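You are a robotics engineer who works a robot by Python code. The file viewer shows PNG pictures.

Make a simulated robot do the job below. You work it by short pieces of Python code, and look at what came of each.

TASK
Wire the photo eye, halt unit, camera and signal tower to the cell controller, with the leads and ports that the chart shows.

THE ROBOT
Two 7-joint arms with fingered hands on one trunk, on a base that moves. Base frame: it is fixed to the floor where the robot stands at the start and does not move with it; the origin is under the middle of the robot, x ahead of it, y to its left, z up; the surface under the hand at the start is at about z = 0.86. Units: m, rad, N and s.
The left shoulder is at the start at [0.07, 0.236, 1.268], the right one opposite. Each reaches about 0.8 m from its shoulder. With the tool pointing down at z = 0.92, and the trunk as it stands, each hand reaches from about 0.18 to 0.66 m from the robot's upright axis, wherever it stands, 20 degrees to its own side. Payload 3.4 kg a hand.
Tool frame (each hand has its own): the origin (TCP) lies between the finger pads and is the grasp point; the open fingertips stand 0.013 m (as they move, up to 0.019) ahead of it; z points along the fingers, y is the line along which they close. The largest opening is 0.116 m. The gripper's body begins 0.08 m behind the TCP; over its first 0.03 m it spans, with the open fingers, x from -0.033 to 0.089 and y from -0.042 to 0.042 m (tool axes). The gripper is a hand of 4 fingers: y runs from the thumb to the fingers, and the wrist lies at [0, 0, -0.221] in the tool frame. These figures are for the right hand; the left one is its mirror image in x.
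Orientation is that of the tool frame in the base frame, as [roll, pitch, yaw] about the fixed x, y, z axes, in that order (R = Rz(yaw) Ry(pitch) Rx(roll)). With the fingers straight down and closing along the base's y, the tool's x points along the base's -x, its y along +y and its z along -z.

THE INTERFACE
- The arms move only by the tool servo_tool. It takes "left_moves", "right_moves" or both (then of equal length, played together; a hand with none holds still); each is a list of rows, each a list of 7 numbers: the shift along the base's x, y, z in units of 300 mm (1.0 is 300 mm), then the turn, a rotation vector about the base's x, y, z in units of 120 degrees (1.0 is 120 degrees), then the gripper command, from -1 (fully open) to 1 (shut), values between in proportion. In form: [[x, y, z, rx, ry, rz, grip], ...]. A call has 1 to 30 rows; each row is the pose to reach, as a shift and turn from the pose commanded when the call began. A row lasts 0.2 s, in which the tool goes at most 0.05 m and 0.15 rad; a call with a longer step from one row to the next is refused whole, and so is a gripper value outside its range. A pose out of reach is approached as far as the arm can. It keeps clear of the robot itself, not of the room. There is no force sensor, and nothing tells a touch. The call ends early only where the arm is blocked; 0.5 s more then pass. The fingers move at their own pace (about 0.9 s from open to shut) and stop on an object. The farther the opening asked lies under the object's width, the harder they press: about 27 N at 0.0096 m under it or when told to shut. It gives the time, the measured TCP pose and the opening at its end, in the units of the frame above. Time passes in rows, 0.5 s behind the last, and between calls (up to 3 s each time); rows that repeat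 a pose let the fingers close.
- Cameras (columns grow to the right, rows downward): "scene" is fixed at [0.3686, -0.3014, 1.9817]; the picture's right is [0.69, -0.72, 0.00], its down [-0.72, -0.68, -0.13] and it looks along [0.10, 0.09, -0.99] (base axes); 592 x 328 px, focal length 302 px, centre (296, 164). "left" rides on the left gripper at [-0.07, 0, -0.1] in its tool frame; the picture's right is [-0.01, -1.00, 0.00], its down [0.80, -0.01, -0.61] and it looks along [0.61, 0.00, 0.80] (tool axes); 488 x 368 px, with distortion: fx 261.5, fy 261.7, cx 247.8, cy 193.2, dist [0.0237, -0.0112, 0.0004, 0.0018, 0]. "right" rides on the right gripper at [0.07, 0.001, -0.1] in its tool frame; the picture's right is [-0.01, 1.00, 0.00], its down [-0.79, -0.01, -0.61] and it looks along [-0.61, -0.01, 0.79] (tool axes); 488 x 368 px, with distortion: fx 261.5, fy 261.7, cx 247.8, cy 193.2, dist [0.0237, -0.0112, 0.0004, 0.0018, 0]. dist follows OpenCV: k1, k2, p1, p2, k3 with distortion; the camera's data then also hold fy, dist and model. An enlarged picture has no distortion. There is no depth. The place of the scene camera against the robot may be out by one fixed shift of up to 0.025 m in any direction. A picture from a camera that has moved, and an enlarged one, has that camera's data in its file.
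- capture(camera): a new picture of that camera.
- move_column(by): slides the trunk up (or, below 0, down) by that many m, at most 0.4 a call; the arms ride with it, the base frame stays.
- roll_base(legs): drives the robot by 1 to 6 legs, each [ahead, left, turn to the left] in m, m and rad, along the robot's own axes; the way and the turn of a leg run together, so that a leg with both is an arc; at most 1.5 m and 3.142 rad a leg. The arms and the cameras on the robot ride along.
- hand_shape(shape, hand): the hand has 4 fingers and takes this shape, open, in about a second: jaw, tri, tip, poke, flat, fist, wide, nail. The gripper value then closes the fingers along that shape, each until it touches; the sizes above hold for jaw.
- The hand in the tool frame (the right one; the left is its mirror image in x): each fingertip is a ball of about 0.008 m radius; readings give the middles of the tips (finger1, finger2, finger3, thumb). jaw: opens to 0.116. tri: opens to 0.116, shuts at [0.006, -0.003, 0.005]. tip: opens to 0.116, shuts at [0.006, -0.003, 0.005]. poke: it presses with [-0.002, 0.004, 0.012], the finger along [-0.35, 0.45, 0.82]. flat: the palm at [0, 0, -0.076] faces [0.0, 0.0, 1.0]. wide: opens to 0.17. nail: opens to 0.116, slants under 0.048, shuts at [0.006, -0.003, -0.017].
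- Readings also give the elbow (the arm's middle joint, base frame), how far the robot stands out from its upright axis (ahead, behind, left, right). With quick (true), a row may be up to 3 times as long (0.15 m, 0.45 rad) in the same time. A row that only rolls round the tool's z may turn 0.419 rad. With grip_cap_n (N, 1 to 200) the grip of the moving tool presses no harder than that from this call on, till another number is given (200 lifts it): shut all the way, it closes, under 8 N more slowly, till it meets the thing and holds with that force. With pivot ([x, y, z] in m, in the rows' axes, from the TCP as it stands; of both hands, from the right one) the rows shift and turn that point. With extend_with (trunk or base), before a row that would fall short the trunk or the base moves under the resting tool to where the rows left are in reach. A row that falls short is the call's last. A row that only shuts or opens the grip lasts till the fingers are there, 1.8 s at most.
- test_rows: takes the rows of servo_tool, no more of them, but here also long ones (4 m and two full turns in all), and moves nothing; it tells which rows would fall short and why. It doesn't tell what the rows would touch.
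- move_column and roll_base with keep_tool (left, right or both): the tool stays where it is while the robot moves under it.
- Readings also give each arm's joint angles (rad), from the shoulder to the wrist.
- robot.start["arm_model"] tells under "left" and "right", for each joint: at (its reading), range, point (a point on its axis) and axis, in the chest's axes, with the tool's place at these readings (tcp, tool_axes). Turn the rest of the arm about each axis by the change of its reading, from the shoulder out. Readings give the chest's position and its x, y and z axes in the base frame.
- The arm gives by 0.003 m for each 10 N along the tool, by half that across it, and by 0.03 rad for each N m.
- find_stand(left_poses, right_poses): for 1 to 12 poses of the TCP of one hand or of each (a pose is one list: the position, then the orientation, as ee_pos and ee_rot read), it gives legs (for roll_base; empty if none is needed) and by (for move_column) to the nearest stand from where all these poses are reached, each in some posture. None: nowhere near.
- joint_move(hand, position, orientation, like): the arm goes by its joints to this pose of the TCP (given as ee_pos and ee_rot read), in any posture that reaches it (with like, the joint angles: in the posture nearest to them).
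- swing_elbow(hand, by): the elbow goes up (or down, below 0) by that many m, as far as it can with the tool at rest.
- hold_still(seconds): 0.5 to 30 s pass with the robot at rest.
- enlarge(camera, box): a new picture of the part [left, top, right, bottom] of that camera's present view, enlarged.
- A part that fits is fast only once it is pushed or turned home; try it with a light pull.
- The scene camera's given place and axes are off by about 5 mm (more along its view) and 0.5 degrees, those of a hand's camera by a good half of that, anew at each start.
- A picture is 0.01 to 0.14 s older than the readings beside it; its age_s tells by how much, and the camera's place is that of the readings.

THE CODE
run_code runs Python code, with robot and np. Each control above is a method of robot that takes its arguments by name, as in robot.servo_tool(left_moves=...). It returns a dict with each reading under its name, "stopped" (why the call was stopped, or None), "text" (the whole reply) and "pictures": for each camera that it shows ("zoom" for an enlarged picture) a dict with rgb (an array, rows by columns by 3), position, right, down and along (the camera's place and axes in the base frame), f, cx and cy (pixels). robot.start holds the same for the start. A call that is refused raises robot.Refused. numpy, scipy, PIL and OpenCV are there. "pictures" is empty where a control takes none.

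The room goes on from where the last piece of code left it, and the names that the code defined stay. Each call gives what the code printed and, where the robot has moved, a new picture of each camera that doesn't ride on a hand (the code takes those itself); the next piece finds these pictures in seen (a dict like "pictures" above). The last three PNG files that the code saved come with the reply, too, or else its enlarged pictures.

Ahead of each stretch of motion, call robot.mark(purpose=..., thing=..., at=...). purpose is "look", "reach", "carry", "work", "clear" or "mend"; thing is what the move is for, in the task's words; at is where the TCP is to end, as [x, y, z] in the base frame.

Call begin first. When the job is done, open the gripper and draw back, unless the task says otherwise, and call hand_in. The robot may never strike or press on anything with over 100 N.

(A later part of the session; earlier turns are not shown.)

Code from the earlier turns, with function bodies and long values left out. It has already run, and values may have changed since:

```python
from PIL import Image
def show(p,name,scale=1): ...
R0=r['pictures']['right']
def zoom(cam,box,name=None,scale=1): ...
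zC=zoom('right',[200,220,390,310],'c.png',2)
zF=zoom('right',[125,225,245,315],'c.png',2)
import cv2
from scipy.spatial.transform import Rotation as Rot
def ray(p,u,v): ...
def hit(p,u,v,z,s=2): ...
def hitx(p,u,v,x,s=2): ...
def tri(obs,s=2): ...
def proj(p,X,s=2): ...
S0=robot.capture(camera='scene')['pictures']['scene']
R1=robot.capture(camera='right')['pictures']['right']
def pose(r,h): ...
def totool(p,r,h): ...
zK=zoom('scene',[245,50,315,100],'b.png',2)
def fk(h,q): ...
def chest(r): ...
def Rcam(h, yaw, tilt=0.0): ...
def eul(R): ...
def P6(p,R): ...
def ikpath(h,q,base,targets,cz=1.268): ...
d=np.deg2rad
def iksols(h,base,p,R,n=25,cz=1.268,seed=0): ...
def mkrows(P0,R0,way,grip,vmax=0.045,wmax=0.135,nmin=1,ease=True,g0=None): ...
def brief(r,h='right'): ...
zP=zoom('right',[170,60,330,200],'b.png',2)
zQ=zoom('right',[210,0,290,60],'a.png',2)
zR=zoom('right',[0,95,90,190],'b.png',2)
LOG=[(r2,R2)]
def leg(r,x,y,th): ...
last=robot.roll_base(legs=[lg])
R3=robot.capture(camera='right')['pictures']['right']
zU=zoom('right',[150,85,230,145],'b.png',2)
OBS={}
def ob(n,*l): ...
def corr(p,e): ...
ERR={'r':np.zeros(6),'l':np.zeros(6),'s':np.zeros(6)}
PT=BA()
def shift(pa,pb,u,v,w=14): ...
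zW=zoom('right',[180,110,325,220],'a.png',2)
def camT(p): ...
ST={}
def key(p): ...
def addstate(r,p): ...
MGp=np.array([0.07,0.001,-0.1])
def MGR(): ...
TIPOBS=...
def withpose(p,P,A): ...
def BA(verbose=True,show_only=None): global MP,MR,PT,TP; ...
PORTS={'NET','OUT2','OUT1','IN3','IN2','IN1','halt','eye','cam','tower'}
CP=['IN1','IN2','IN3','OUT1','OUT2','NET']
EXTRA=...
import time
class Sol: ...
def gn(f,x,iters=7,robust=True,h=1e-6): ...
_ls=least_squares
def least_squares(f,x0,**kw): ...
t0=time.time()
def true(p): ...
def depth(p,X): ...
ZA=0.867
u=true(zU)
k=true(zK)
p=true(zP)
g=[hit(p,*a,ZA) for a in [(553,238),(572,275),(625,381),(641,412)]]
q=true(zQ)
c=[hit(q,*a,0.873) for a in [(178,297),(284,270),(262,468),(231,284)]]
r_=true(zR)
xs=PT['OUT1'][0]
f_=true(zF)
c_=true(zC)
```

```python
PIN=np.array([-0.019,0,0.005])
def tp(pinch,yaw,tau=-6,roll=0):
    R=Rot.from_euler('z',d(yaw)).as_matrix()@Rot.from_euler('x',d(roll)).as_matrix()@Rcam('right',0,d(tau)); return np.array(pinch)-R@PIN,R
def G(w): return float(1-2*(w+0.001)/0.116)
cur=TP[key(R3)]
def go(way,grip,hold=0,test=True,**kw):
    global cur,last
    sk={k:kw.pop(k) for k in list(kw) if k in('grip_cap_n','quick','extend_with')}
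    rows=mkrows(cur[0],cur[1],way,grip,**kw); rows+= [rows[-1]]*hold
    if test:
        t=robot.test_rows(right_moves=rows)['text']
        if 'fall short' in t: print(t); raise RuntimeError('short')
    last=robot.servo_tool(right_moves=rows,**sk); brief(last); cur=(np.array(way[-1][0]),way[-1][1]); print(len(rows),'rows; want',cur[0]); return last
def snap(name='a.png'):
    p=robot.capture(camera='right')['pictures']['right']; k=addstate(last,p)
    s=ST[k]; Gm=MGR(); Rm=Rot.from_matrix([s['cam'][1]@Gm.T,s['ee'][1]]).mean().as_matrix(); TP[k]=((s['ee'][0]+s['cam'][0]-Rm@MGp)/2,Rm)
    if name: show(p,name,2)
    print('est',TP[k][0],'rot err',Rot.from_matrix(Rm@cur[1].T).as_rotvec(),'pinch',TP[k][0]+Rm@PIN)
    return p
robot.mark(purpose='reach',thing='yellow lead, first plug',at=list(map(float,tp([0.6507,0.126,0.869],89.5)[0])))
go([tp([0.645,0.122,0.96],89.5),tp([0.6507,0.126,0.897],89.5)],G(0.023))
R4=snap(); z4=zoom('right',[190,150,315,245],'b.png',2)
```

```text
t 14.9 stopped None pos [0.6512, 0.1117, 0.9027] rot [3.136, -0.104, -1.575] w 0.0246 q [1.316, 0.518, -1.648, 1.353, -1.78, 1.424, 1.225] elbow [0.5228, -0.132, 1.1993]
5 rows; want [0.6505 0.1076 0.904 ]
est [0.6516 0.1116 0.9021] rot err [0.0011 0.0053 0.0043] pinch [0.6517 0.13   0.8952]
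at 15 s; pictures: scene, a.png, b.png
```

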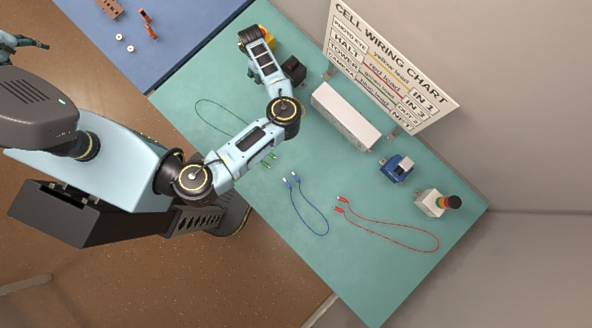

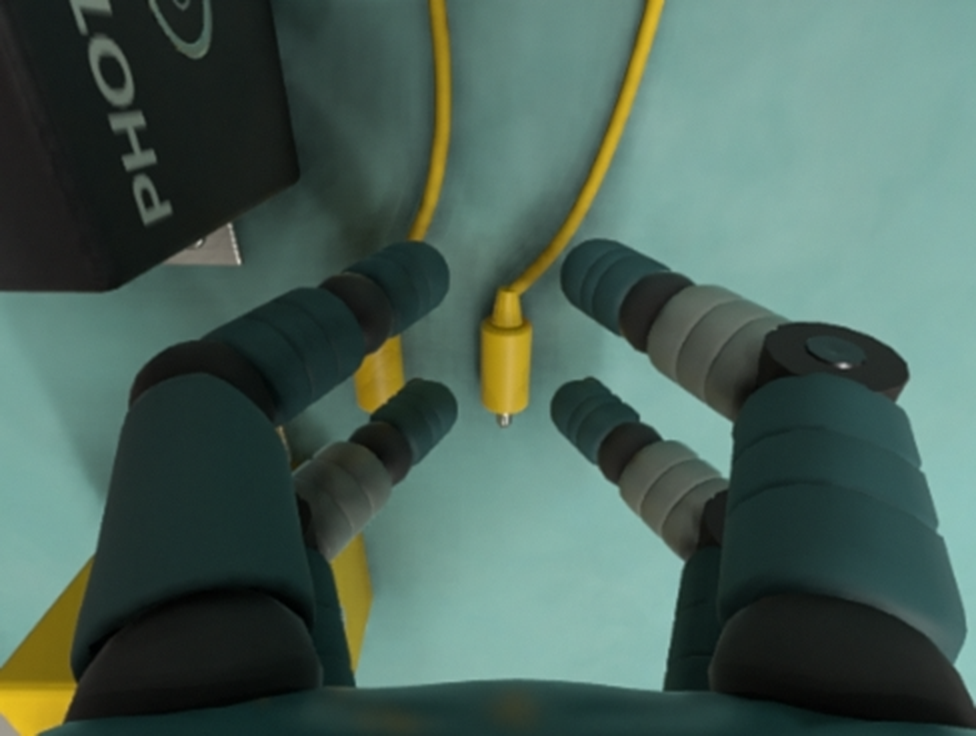

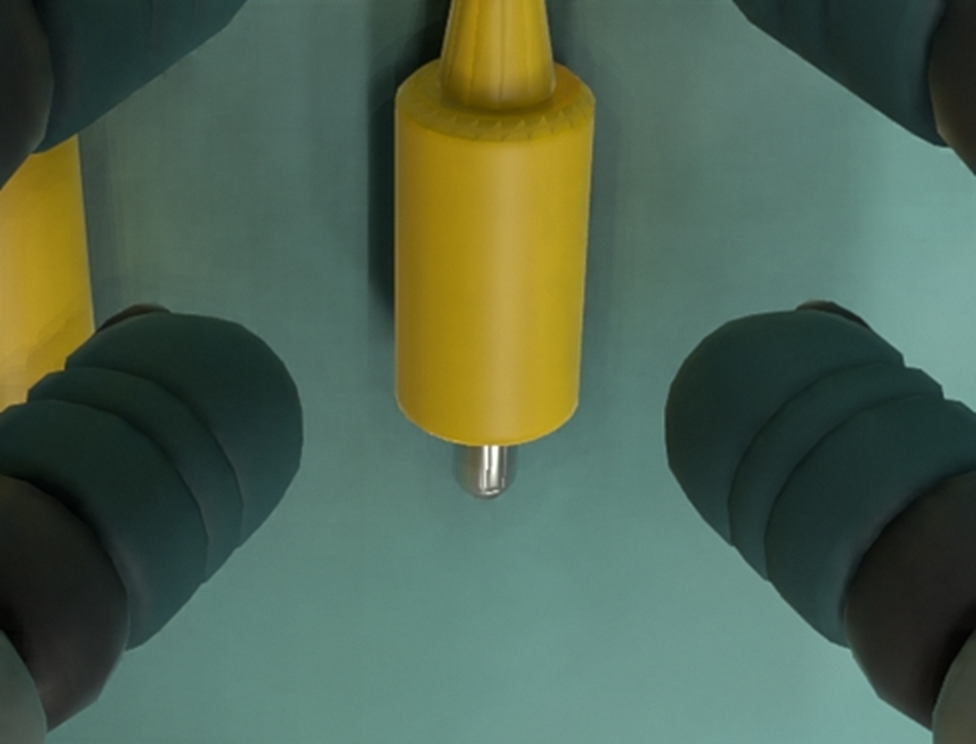

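```python
z4b=zoom('right',[0,40,190,180],'c.png',2)
def cmask(rgb,col):
    x=cv2.GaussianBlur(rgb.astype(np.float32),(0,0),0.7); r,g,b=x[...,0],x[...,1],x[...,2]; s=r+g+b+20
    return {'yellow':(r-b)/s-0.13,'red':(r-g)/s-0.13,'green':(g-b)/s-0.10,'blue':(b-g)/s-0.09}[col]
def edgepts(p,col,seed):
    m=cmask(p['rgb'],col); M=cv2.resize(m,None,fx=2,fy=2,interpolation=cv2.INTER_CUBIC)>0
    n,lab=cv2.connectedComponents(M.astype(np.uint8)); M=(lab==lab[int(seed[1]),int(seed[0])]).astype(np.uint8)
    c=max(cv2.findContours(M,cv2.RETR_EXTERNAL,cv2.CHAIN_APPROX_NONE)[0],key=len)[:,0,:]+0.5
    H,W=M.shape; c=c[(c[:,0]>3)&(c[:,0]<W-3)&(c[:,1]>3)&(c[:,1]<H-3)]
    return c[::3]
DIM=dict(R=0.0075,L=0.028,e=0.001,bl=0.009,b0=0.0043,b1=0.0028,pl=0.010,pr=0.0026)
def raysd(p,uv,F,ax,D):
    """signed distance of pixel rays to a round plug whose front-face centre is F, axis ax"""
    x=(uv[:,0]/2-p['cx'])/p['f']; y=(uv[:,1]/2-p['cy'])/p['f']
    dd=p['along']+x[:,None]*p['right']+y[:,None]*p['down']; dd/=np.linalg.norm(dd,axis=1)[:,None]
    o=p['position']; t0=dd@(F-ax*0.018-o); out=[]
    def body(t):
        X=o+dd*t[:,None]-F; a=X@ax; r=np.linalg.norm(X-a[:,None]*ax,axis=1)
        q0=r-(D['R']-D['e']); q1=np.abs(a+D['L']/2)-(D['L']/2-D['e'])
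        return np.hypot(np.maximum(q0,0),np.maximum(q1,0))+np.minimum(np.maximum(q0,q1),0)-D['e']
    def boot(t):
        X=o+dd*t[:,None]-F; a=-(X@ax)-D['L']; r=np.linalg.norm(X-(X@ax)[:,None]*ax,axis=1)
        q0=r-(D['b0']+(D['b1']-D['b0'])*a/D['bl']); q1=np.abs(a-D['bl']/2)-D['bl']/2
        return np.maximum(q0,q1)
    for fn in (body,boot):
        lo=t0-0.035; hi=t0+0.035
        for i in range(36):
            m1=lo+(hi-lo)*0.382; m2=lo+(hi-lo)*0.618; c=fn(m1)<fn(m2); hi=np.where(c,m2,hi); lo=np.where(c,lo,m1)
        out.append(fn((lo+hi)/2))
    return np.minimum(*out)
def axis(yaw,pitch): return np.array([np.cos(yaw)*np.cos(pitch),np.sin(yaw)*np.cos(pitch),np.sin(pitch)])
def overlay(p,F,ax,D,uv=None,name='a.png',extra=()):
    im=cv2.resize(p['rgb'],None,fx=2,fy=2,interpolation=cv2.INTER_CUBIC).copy()
    e1=np.cross(ax,[0.01,0.02,1]); e1/=np.linalg.norm(e1); e2=np.cross(ax,e1); th=np.linspace(0,2*np.pi,48)
    for a,r in [(-D['e']*.5,D['R']-D['e']*.15),(-D['L']+D['e']*.5,D['R']-D['e']*.15),(-D['L']-D['bl'],D['b1']),(D['pl']-D['pr'],D['pr']),(D['pl'],0.0002)]:
        for t in th: cv2.circle(im,tuple(int(v) for v in proj(p,F+ax*a+r*(np.cos(t)*e1+np.sin(t)*e2))),1,(255,0,255),-1)
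    c=F+ax*(D['pl']-D['pr']); cv2.circle(im,tuple(int(v) for v in proj(p,c)),int(2*p['f']*D['pr']/depth(p,c)),(0,255,255),1)
    if uv is not None:
        for u,v in uv: cv2.circle(im,(int(u),int(v)),1,(0,0,255),-1)
    for X in extra: cv2.drawMarker(im,tuple(int(v) for v in proj(p,X)),(255,255,255),cv2.MARKER_CROSS,14,1)
    Image.fromarray(im).save(name)
z4=zoom('right',[190,135,315,230]); show(z4,'b.png',2)
uv=edgepts(z4,'yellow',(495,380)); p=true(z4)
def f(x):
    D=dict(DIM,R=x[3],L=x[4],bl=x[5],b0=x[6],b1=x[7],e=x[8]); return raysd(p,uv,np.array([x[0],x[1],0.8675]),axis(x[2],0),D)/0.0001
s=_ls(f,[0.6507,0.146,d(89.5),0.0075,0.028,0.009,0.0043,0.0028,0.001],loss='cauchy',x_scale=[1e-3,1e-3,.05]+[1e-3]*6,f_scale=2); x=s.x; print(x,np.median(np.abs(s.fun)))
overlay(p,np.array([x[0],x[1],0.8675]),axis(x[2],0),dict(DIM,R=x[3],L=x[4],bl=x[5],b0=x[6],b1=x[7],e=x[8]),uv)
```

```text
[0.6511 0.1461 1.5447 0.0075 0.029  0.0099 0.0046 0.0029 0.0021] 0.5759750821209778
at 15 s; pictures: c.png, b.png, a.png
```

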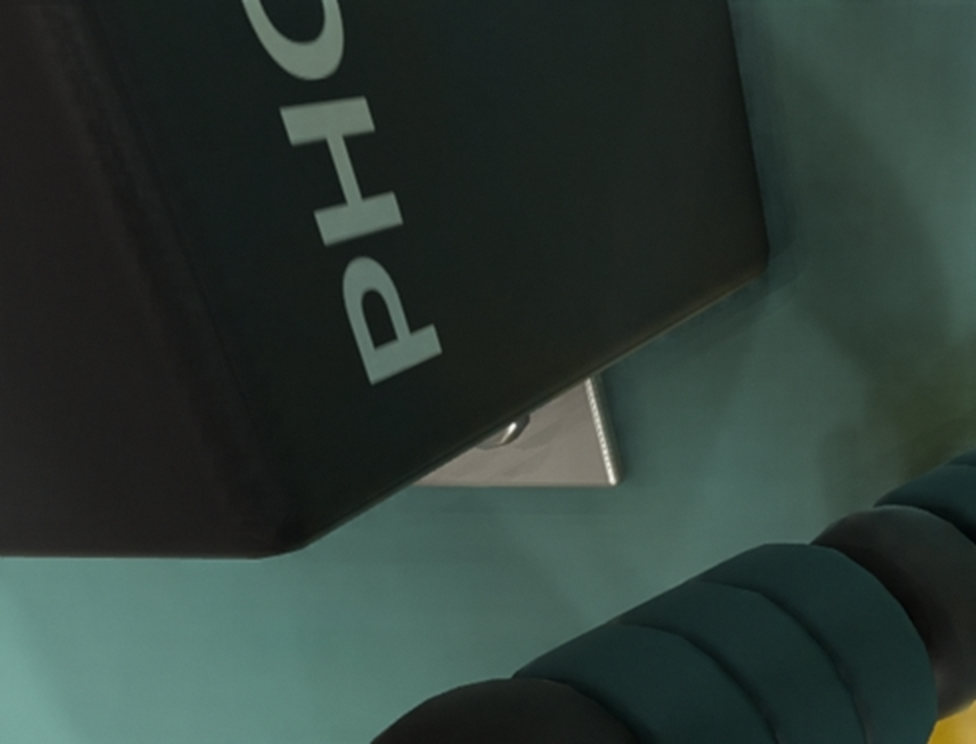

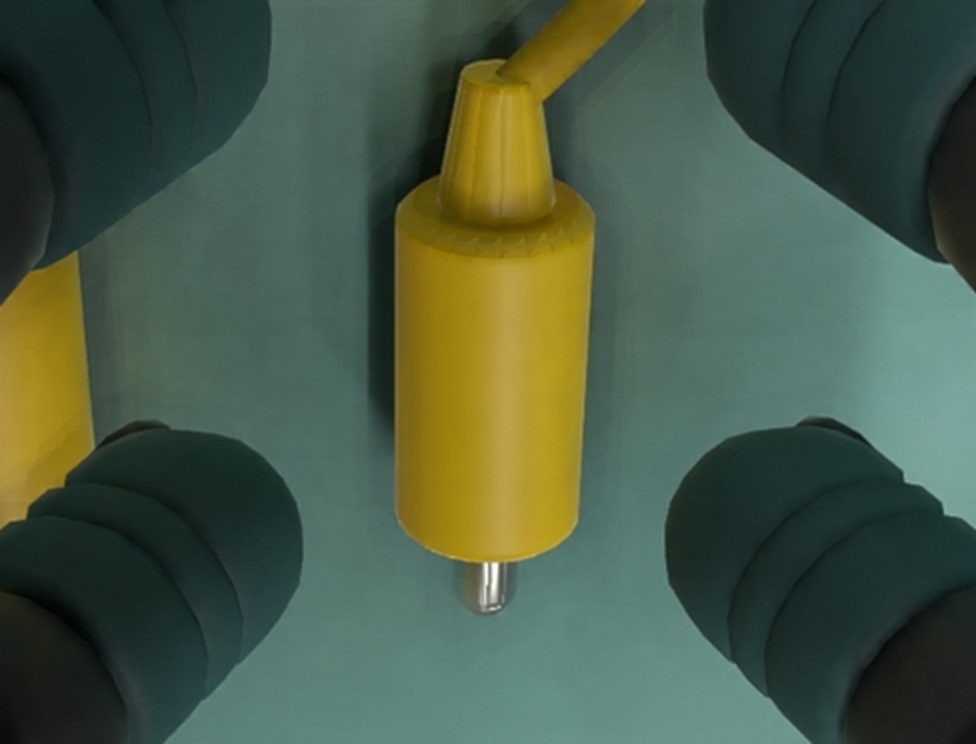

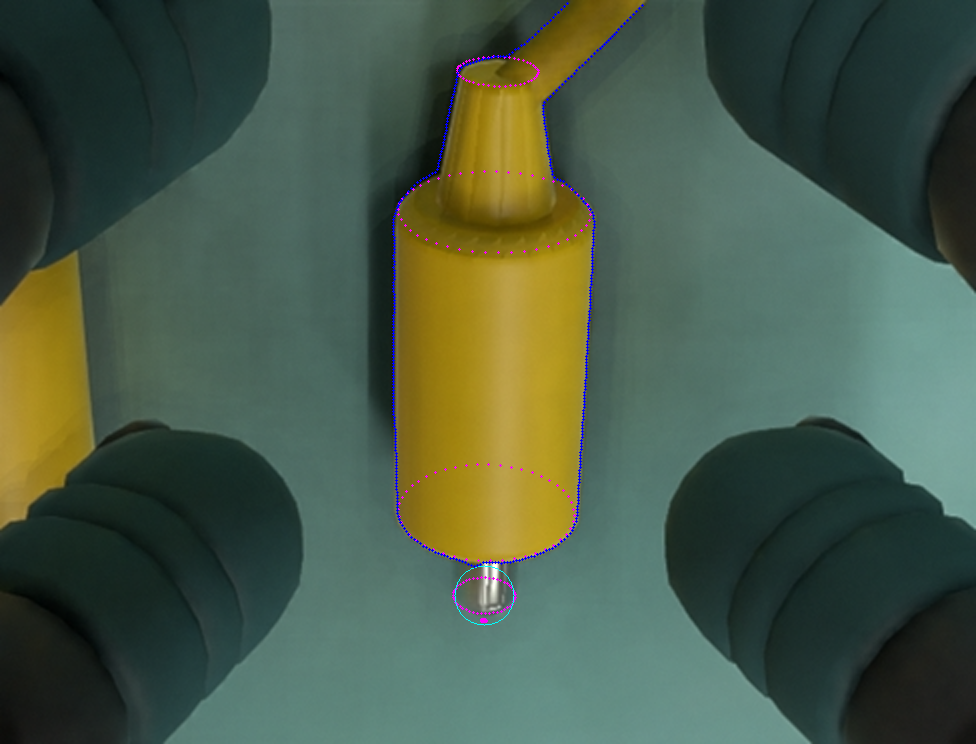

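```python
from scipy.ndimage import map_coordinates, gaussian_filter1d
def edgepts(p,col,seed,w=6):
    m=cmask(p['rgb'],col); M=cv2.resize(m,None,fx=2,fy=2,interpolation=cv2.INTER_CUBIC)>0
    n,lab=cv2.connectedComponents(M.astype(np.uint8)); M=(lab==lab[int(seed[1]),int(seed[0])]).astype(np.uint8)
    c=max(cv2.findContours(M,cv2.RETR_EXTERNAL,cv2.CHAIN_APPROX_NONE)[0],key=len)[:,0,:]+0.5
    cs=gaussian_filter1d(c,4,axis=0,mode='wrap'); t=np.roll(cs,-2,0)-np.roll(cs,2,0); nr=np.c_[t[:,1],-t[:,0]]; nr/=np.linalg.norm(nr,axis=1)[:,None]+1e-9
    H,W=M.shape; ok=(c[:,0]>10)&(c[:,0]<W-10)&(c[:,1]>10)&(c[:,1]<H-10); cs=cs[ok][::3]; nr=nr[ok][::3]
    s=np.linspace(-w,w,4*w+1); Q=(cs[:,None,:]+s[None,:,None]*nr[:,None,:])/2-0.5
    pr=np.stack([map_coordinates(p['rgb'][...,k].astype(float),[Q[...,1],Q[...,0]],order=3) for k in range(3)],-1)
    dv=pr[:,-1]-pr[:,0]; a=((pr-pr[:,:1])*dv[:,None]).sum(-1)/((dv*dv).sum(-1)[:,None]+1e-9)
    g=np.clip(np.diff(a,axis=1),0,None)**3; off=(g*((s[1:]+s[:-1])/2)).sum(1)/(g.sum(1)+1e-12)
    return cs+off[:,None]*nr
ob('Ynboot',('r',z4,499,73)); ob('eyebot',('r',z4b,769,266)); ob('eyetop',('r',z4b,285,552))
BA(show_only=['Ynboot','eyebot','eyetop','eye','IN1','haltc1'])
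uv=edgepts(z4,'yellow',(495,380)); p=true(z4); za=PT['Ynboot'][2]
def f(x):
    D=dict(DIM,R=x[3],L=x[4],bl=x[5],b0=x[6],b1=x[7],e=x[8]); return raysd(p,uv,np.array([x[0],x[1],za]),axis(x[2],0),D)/0.0001
s=_ls(f,[0.6507,0.146,d(89.5),0.0075,0.028,0.009,0.0043,0.0028,0.001],loss='cauchy',x_scale=[1e-3,1e-3,.05]+[1e-3]*6,f_scale=1); x=s.x; print(x*1000,np.median(np.abs(s.fun)))
DIM.update(R=x[3],L=x[4],bl=x[5],b0=x[6],b1=x[7],e=x[8],pl=0.009,pr=0.0024)
overlay(p,np.array([x[0],x[1],za]),axis(x[2],0),DIM,uv)
P,R=TP[key(z4)]; print('pinch',P+R@PIN)
```

```text
r [-0.0014 -0.0019  0.0009 -0.0025 -0.0021 -0.0023] [0.0006 0.0003 0.0008 0.0018 0.0018 0.0021]
s [ 0.0185  0.002   0.0027  0.0068 -0.0034  0.001 ]
poses mm/mrad [[ 0.4 -0.3 -0.  -0.3 -0.2 -0.6]
 [-0.3  0.3  0.   0.2  0.2  0.6]
 [-0.5  0.2  0.4  0.2 -0.2  0.4]
 [ 0.1 -0.1 -0.3 -0.2  0.1 -0.2]
 [ 0.1 -0.1  0.   0.   0.  -0.1]]
tips [ 0.5 -0.3 -0.9 -0.4  0.6  0.6 -0.8  0.5]
IN1 [ 0.6983 -0.1089  0.905 ] [0.0011 0.0009 0.0015] [0.1 0.  0.  0.2]
eye [0.7024 0.0417 0.9048] [0.0011 0.0009 0.0025] [ 0.1 -0.1  0.1 -0.3]
Ynboot [0.6502 0.108  0.8667] [0.0008 0.001  0.0015] [ 0.  -0.2 -1.4 -0.2  0.5 -0.4 -0.1  0.6 -0.2  0.6]
haltc1 [0.707  0.1752 0.8609] [0.0012 0.0015 0.0019] [-0.7 -0.7 -0.1  0.1 -1.2 -0.2]
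eyetop [0.7048 0.0784 0.9409] [0.0017 0.0012 0.0029] [ 0.2 -0.2 -0.2 -0.5 -0.1 -0.3]
eyebot [0.7048 0.0784 0.8609] [0.0011 0.001  0.0021] [ 0.1  0.6  0.3 -0.   0.1 -0.4]
[ 651.1811  146.1687 1542.3682    7.5484   28.3738   10.2895    4.5954    2.8219    1.5002] 0.2550507988422195
pinch [0.6518 0.1299 0.8952]
at 15 s; pictures: a.png
```

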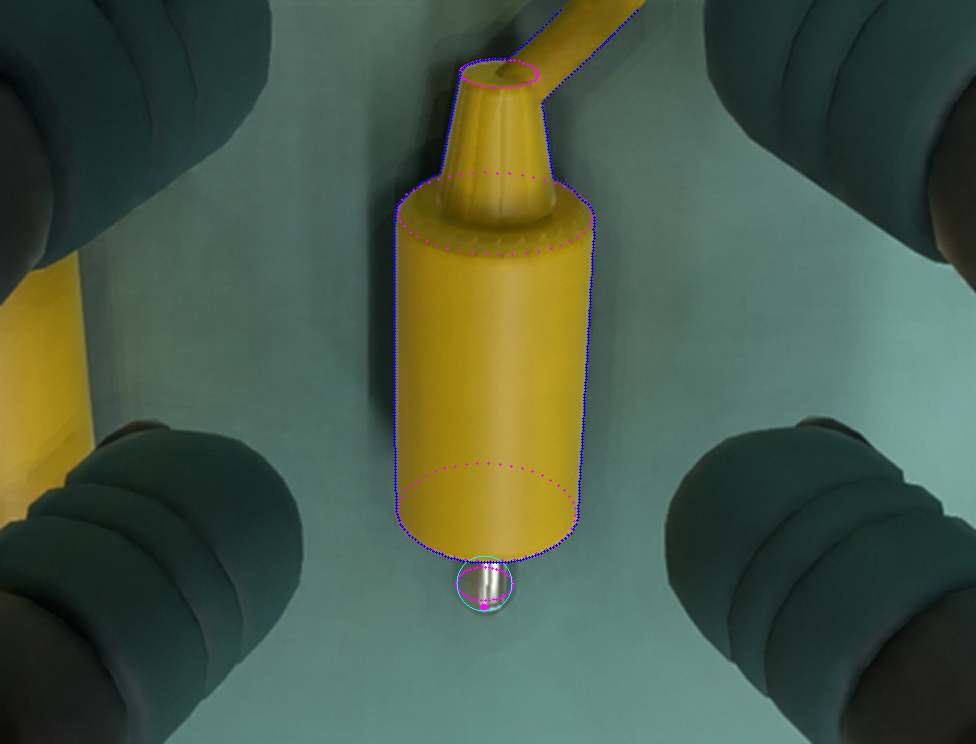

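```python
DIM.update(R=0.0075,L=0.0282,bl=0.0102,b0=0.00457,b1=0.0028,e=0.0015,pl=0.0094,pr=0.00245)
def fitplug(z,col,seed,F0,yaw0,pitch0=0,name='a.png',tool=False,pitchsig=None,extra=(),D=None):
    D=D or DIM
    p=withpose(z,MP,MR) if tool else true(z)
    uv=edgepts(z,col,seed)
    x0=np.r_[F0,yaw0,pitch0]
    def f(x):
        r=raysd(p,uv,x[:3],axis(x[3],x[4]),D)/0.0001
        return r if pitchsig is None else np.r_[r,[(x[4]-pitch0)/pitchsig]*30]
    x=x0
    for fs in (20,4,0.7):
        s=_ls(f,x,loss='cauchy',x_scale=[1e-3]*3+[.05]*2,f_scale=fs,max_nfev=30); x=s.x
    ax=axis(x[3],x[4])
    if name: overlay(p,x[:3],ax,D,uv,name,extra)
    print('front',x[:3],'yaw %.1f pitch %.1f'%(np.rad2deg(x[3]),np.rad2deg(x[4])),'res %.2f'%np.median(np.abs(s.fun)))
    return x[:3],ax
F,ax=fitplug(z4,'yellow',(495,380),[0.651,0.146,0.868],d(88),name=None)
cur=TP[key(z4)]
go([tp([0.6507,0.1255,0.869],88.5)],G(0.023),vmax=0.012)
R5=snap(); z5=zoom('right',[190,140,315,260],'b.png',2); print(last['right_fingertips'])
```

```text
front [0.6512 0.1455 0.8676] yaw 88.4 pitch -0.1 res 0.22
t 16.2 stopped None pos [0.6496, 0.1048, 0.8789] rot [-3.135, -0.107, -1.597] w 0.0246 q [1.278, 0.524, -1.667, 1.346, -1.812, 1.379, 1.248] elbow [0.5197, -0.1377, 1.1913]
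4 rows; want [0.6502 0.1071 0.876 ]
est [0.6493 0.1047 0.8786] rot err [-0.0019 -0.0056 -0.0002] pinch [0.6498 0.1231 0.8716]
[[0.0192, 0.0197, 0.0047], [-0.0188, 0.0201, 0.0043], [-0.019, -0.0194, 0.0053], [0.0188, -0.0193, 0.0042]]
at 16 s; pictures: scene, a.png, b.png
```

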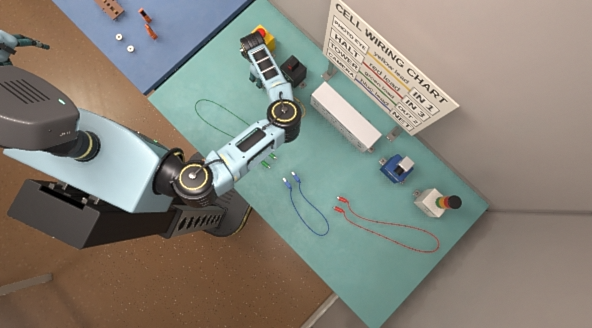

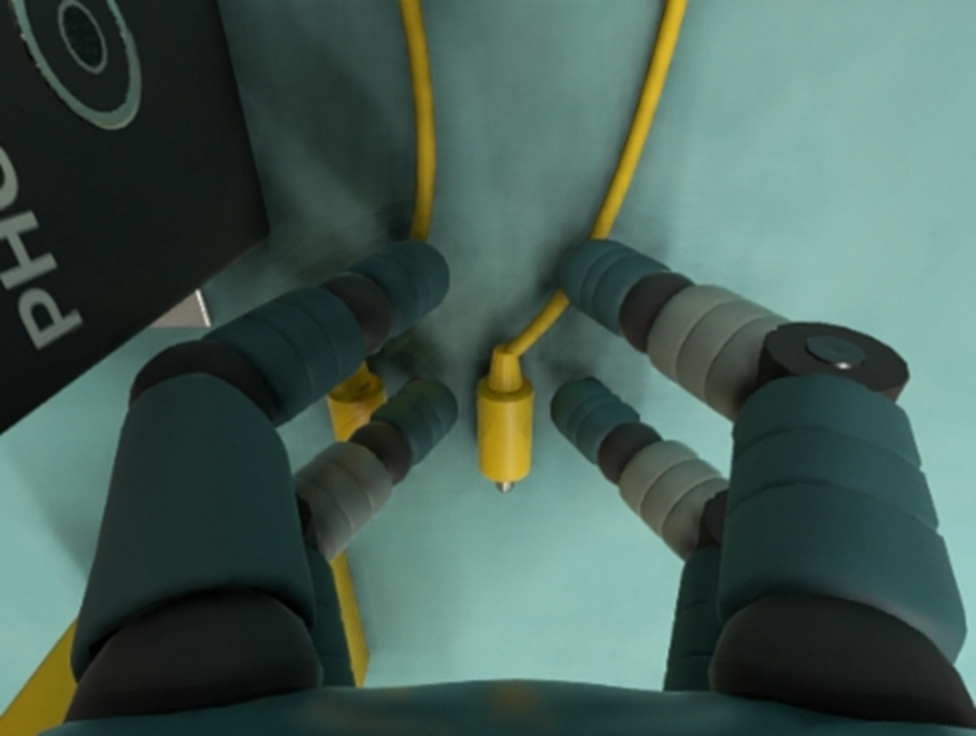

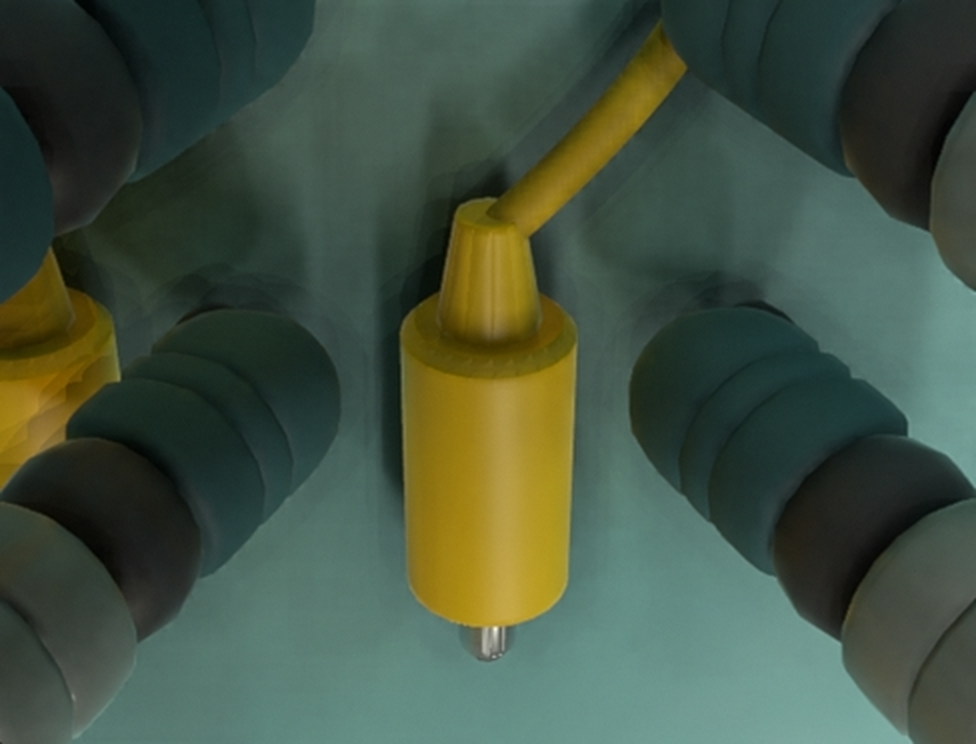

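```python
F5,ax5=fitplug(z5,'yellow',(490,480),[0.651,0.146,0.868],d(88))
P,R=TP[key(z5)]; print('pinch',P+R@PIN,'pinch rel front',P+R@PIN-F5)
r=robot.capture(camera='right'); print(r['text'][:900])
```

```text
front [0.6514 0.1252 0.8901] yaw 74.0 pitch 2.2 res 12.69
pinch [0.6498 0.1231 0.8716] pinch rel front [-0.0016 -0.0021 -0.0185]
taken
at 16 s; pictures: a.png
```

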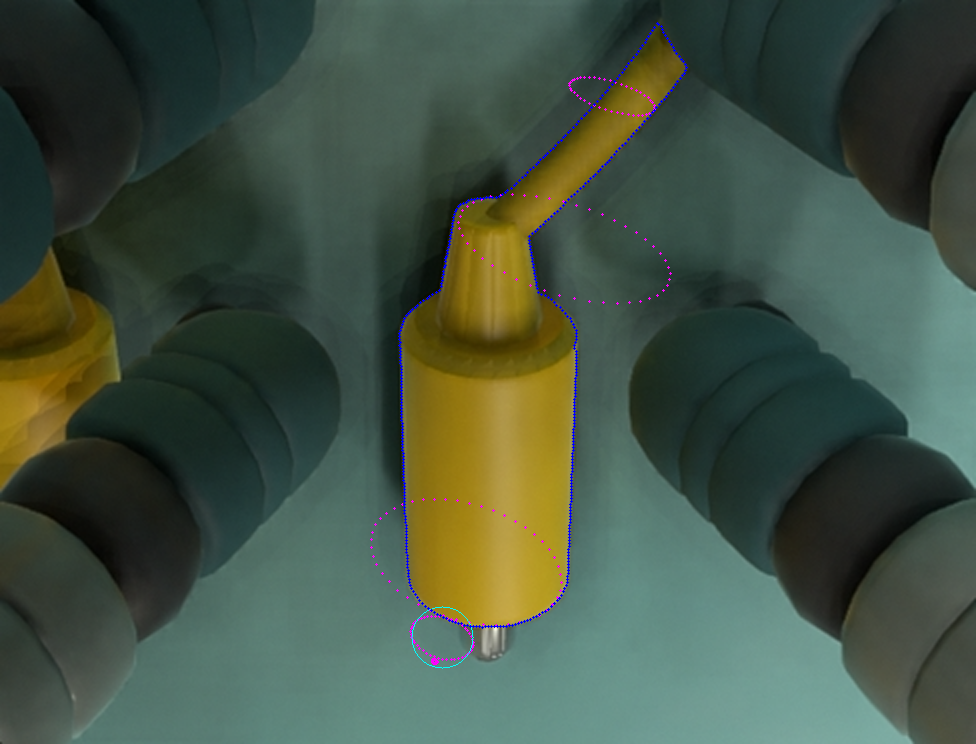

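```python
def fitplug(z,col,seed,F0,yaw0,pitch0=0,name='a.png',tool=False,pitchsig=None,extra=(),D=None,gate=0.003):
    D=D or DIM
    p=withpose(z,MP,MR) if tool else true(z)
    if seed is None: seed=proj(p,np.array(F0)-axis(yaw0,pitch0)*0.012)
    uv=edgepts(z,col,seed)
    x=np.r_[F0,yaw0,pitch0]
    for fs,gt in ((4,gate),(1.5,0.0015),(0.6,0.0005)):
        U=uv[np.abs(raysd(p,uv,x[:3],axis(x[3],x[4]),D))<gt]; xs=x.copy()
        def f(x):
            r=raysd(p,U,x[:3],axis(x[3],x[4]),D)/0.0001
            if fs>2: r=np.r_[r,np.tile((x-xs)/[.002,.002,.002,.05,.05],8)]
            return r if pitchsig is None else np.r_[r,[(x[4]-pitch0)/pitchsig]*30]
        s=_ls(f,x,loss='cauchy',x_scale=[1e-3]*3+[.05]*2,f_scale=fs,max_nfev=30); x=s.x
    ax=axis(x[3],x[4])
    if name: overlay(p,x[:3],ax,D,U,name,extra)
    print('front',x[:3],'yaw %.1f pitch %.1f'%(np.rad2deg(x[3]),np.rad2deg(x[4])),'res %.2f'%np.median(np.abs(s.fun)),len(U),len(uv))
    return x[:3],ax
F5,ax5=fitplug(z5,'yellow',None,[0.651,0.146,0.868],d(88))
print('pinch rel front',P+R@PIN-F5)
```

```text
front [0.6501 0.1459 0.8669] yaw 88.3 pitch -0.2 res 0.23 322 459
pinch rel front [-0.0003 -0.0229  0.0047]
at 16 s; pictures: a.png
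```

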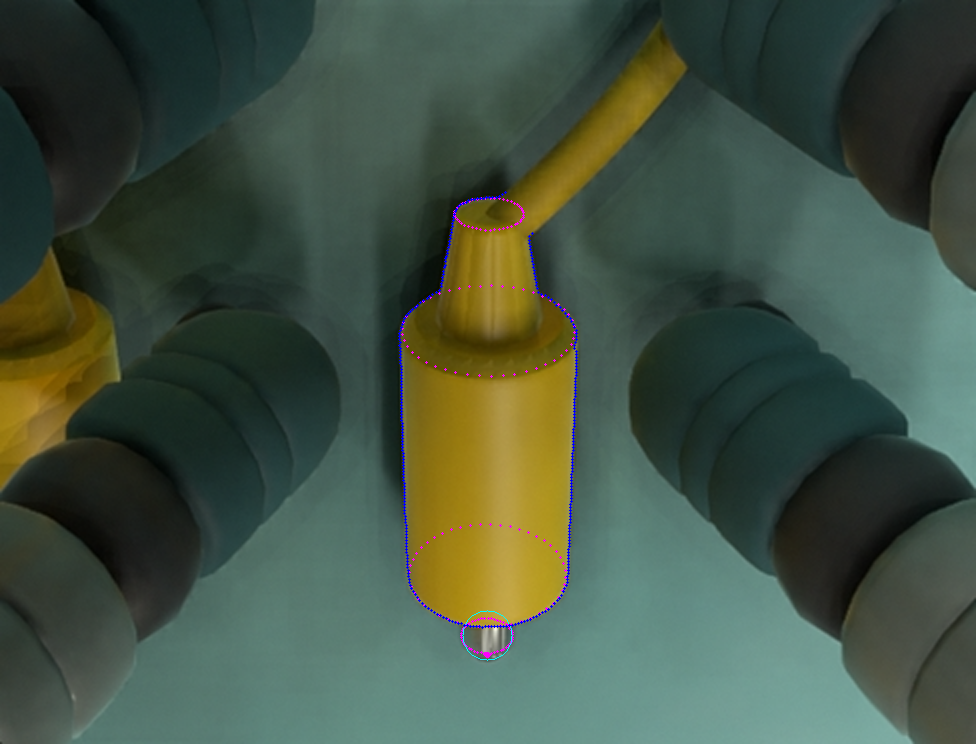

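```python
def rel(dp,grip,n=1,hold=0,drot=(0,0,0),**kw):
    global cur,last
    rows=[[float(v) for v in np.r_[np.array(dp)*(i+1)/n/0.3,np.array(drot)*(i+1)/n/(2*np.pi/3),grip]] for i in range(n)]
    rows+=[rows[-1]]*hold
    last=robot.servo_tool(right_moves=rows,**kw); brief(last); cur=(cur[0]+np.array(dp),Rot.from_rotvec(drot).as_matrix()@cur[1]); return last
def seq(steps,**kw):
    """steps: list of (dp cumulative, grip)"""
    global cur,last
    rows=[[float(v) for v in np.r_[np.array(dp)/0.3,0,0,0,g]] for dp,g in steps]
    last=robot.servo_tool(right_moves=rows,**kw); brief(last); cur=(cur[0]+np.array(steps[-1][0]),cur[1]); return last
cur=(np.array([0.6495,0.1043,0.8781]),cur[1])   # commanded pose, as well as I know it
dp=[0.0002,0.0026,-0.003]; GC=G(0.005)
seq([(dp,G(0.023)),(dp,G(0.023)),(dp,GC),(dp,GC),(dp,GC)])
print(last['right_fingertips'])
R6=snap(); z6=zoom('right',[190,140,315,260],'b.png',2)
F6,ax6=fitplug(z6,'yellow',None,[0.651,0.146,0.868],d(88),name='c.png')
P,R=TP[key(z6)]; print('pinch rel front',P+R@PIN-F6)
```

```text
t 18.0 stopped None pos [0.6503, 0.1072, 0.8752] rot [-3.135, -0.107, -1.597] w 0.0103 q [1.272, 0.513, -1.667, 1.332, -1.815, 1.374, 1.248] elbow [0.5165, -0.131, 1.1903]
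[[0.0189, 0.004, 0.0004], [-0.0187, 0.0127, 0.0033], [-0.02, -0.0115, 0.0039], [0.0192, -0.0077, 0.0009]]
est [0.6501 0.1072 0.8756] rot err [-0.0017 -0.0064 -0.0003] pinch [0.6506 0.1255 0.8686]
front [0.6504 0.1473 0.8671] yaw 90.9 pitch 0.3 res 0.25 239 386
pinch rel front [ 0.0002 -0.0218  0.0015]
at 18 s; pictures: scene, a.png, b.png, c.png
```

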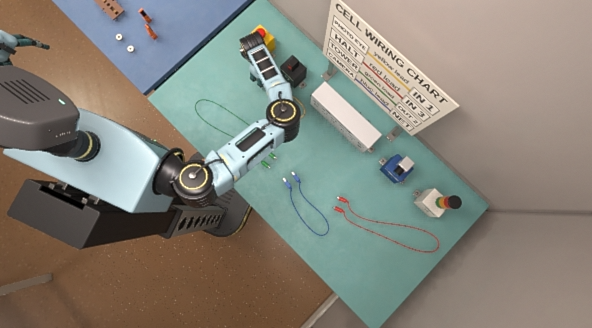

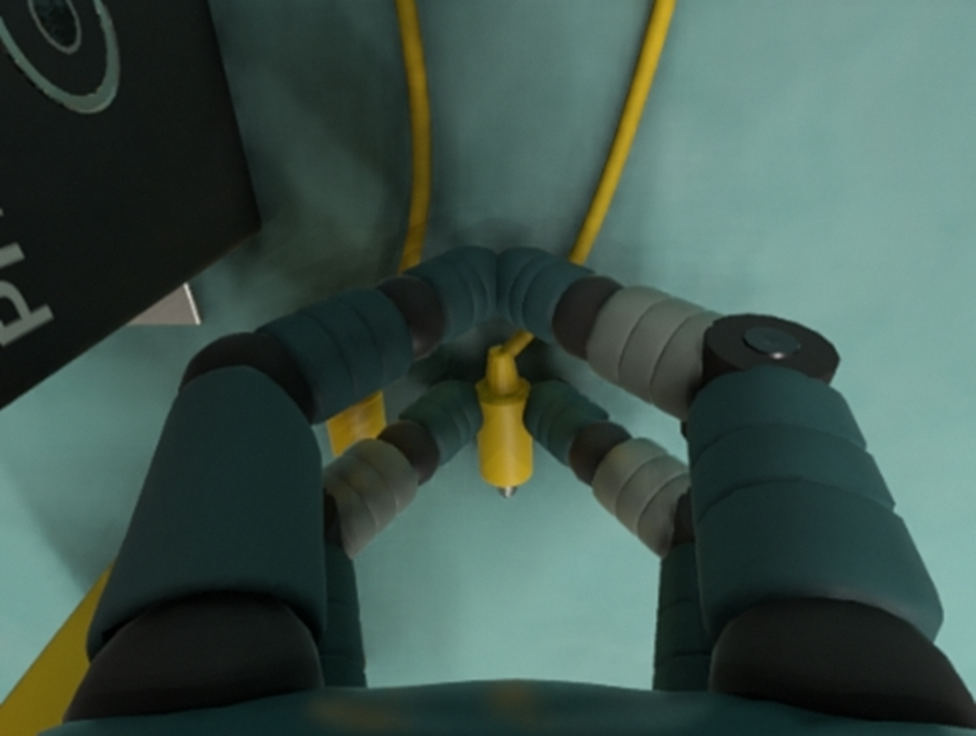

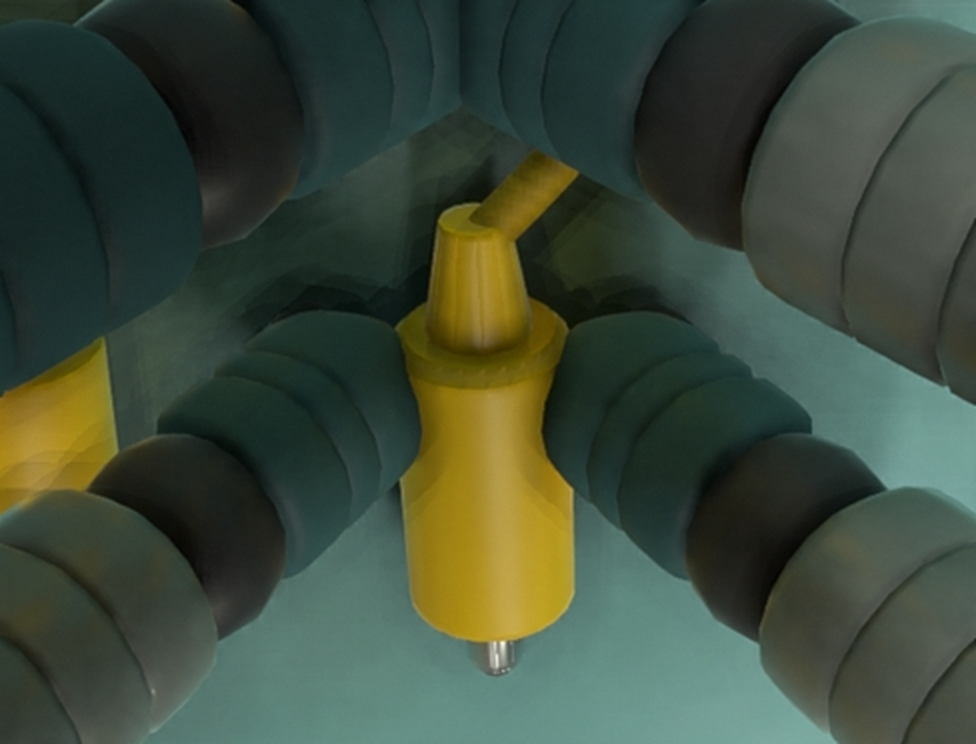

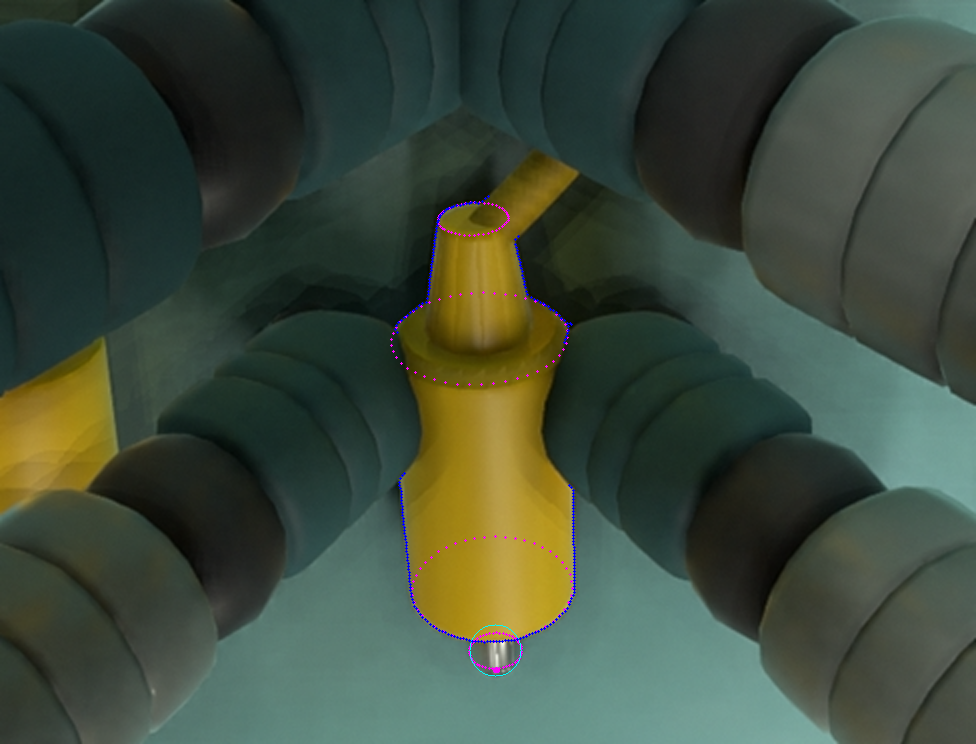

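```python
def inhand(z,F,ax):
    P,R=TP[key(z)]; return R.T@(F-P),R.T@ax
Ft,at=inhand(z6,F6,ax6); print(Ft,at)
NY=d(-1.3); NRM=axis(NY,0)
def place(Fw,Ft,at,yaw=NY,pitch=0.0):
    """tool pose (closing line level) that puts the plug's front at Fw, its axis at yaw/pitch"""
    def f(x): return Rcam('right',x[0],x[1])@at-axis(yaw,pitch)
    s=_ls(f,[yaw,-0.1]); R=Rcam('right',*s.x); return np.array(Fw)-R@Ft,R
tgt=place(PT['IN1']-NRM*(0.0094+0.015),Ft,at); print(tgt[0],Rot.from_matrix(tgt[1]).as_euler('xyz'))
robot.mark(purpose='carry',thing='yellow lead to IN 1',at=list(map(float,place(PT['IN1'],Ft,at)[0])))
go([tp([0.645,0.122,0.895],87),tp([0.61,0.06,0.935],55),tp([0.605,-0.06,0.93],12),tgt],GC,vmax=0.04)
R7=snap(); z7=zoom('right',[190,160,315,290],'b.png',2); print(last['right_fingertips'])
```

```text
[-0.0408  0.0008  0.0042] [-0.9929  0.0418 -0.111 ]
[ 0.6338 -0.1065  0.9137] [-3.1416 -0.1113  3.0771]
t 21.5 stopped None pos [0.6332, -0.1064, 0.9165] rot [-3.132, -0.114, 3.073] w 0.0092 q [1.236, 1.234, -1.56, 1.719, -1.642, 1.361, 2.473] elbow [0.4438, -0.3045, 1.2283]
14 rows; want [ 0.6338 -0.1065  0.9137]
est [ 0.6329 -0.1067  0.916 ] rot err [-0.0087  0.0028 -0.0025] pinch [ 0.6512 -0.108   0.9089]
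[[0.0189, 0.0054, 0.0029], [-0.0187, 0.0128, 0.0045], [-0.0193, -0.0127, 0.0054], [0.0193, -0.0077, 0.0016]]
at 22 s; pictures: scene, a.png, b.png
```

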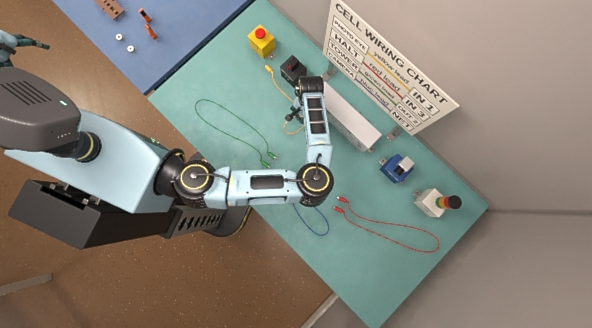

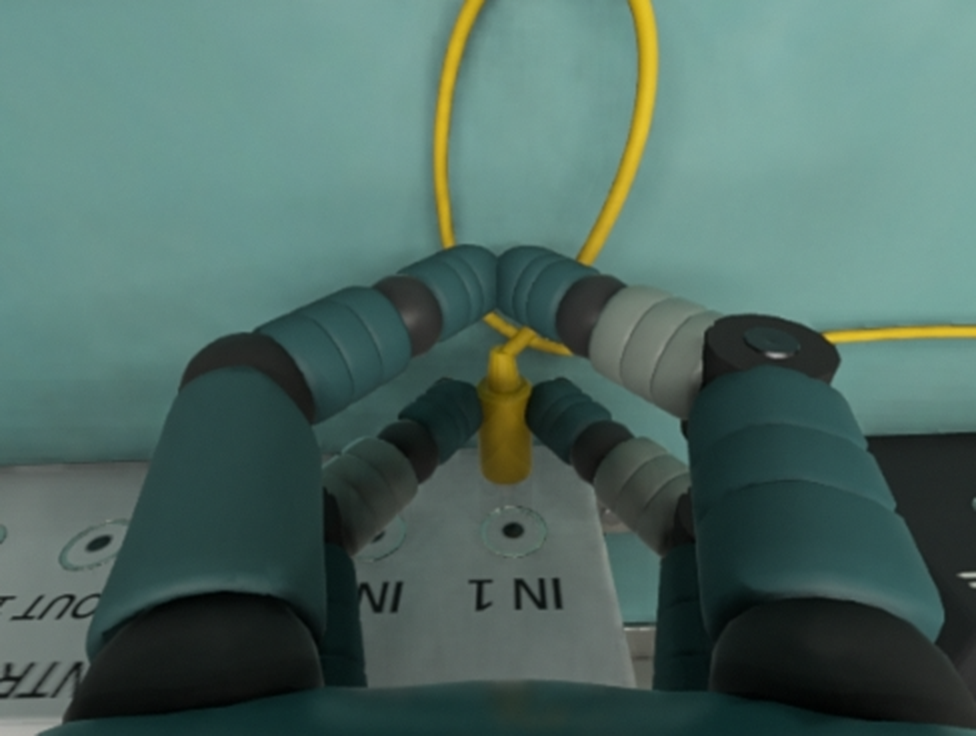

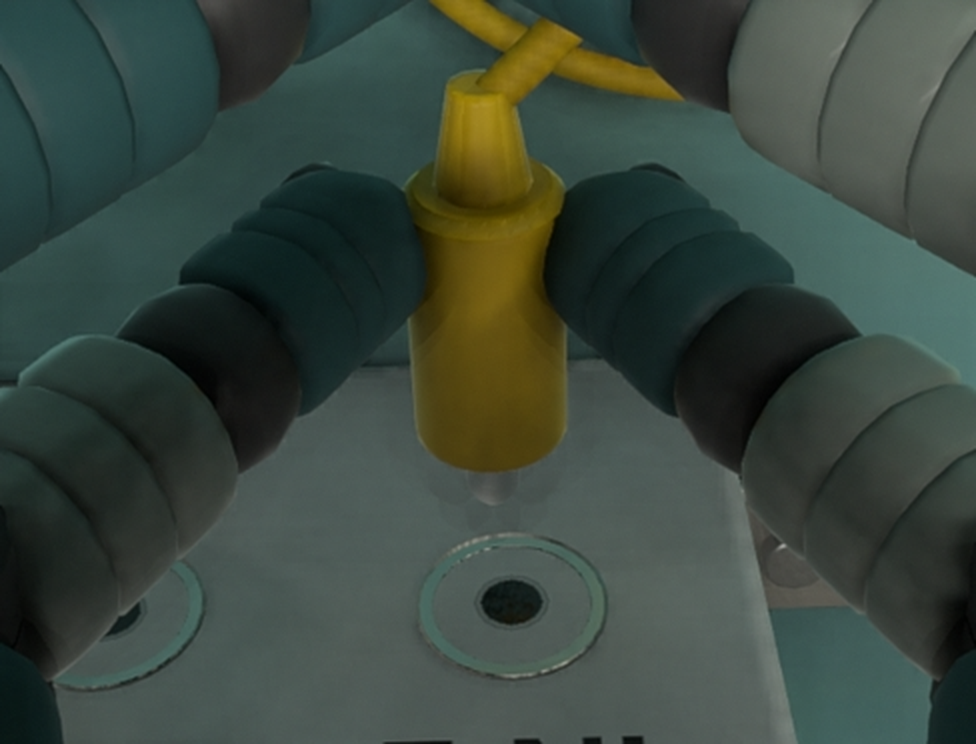

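```python
z7b=zoom('right',[0,240,80,300],'a.png',2)
z7c=zoom('right',[215,225,297,287],'b.png',2)
P,R=TP[key(z7)]
def yp(a): return np.arctan2(a[1],a[0]),np.arcsin(a[2])
F7,ax7=fitplug(z7,'yellow',None,P+R@Ft,*yp(R@at),name='c.png',extra=[PT['IN1']])
print(inhand(z7,F7,ax7))
```

```text
front [ 0.675  -0.1087  0.9045] yaw -1.9 pitch 3.5 res 0.47 232 447
(array([-0.0432,  0.0009,  0.0067]), array([-0.9842,  0.0327, -0.1739]))
at 22 s; pictures: a.png, b.png, c.png
```

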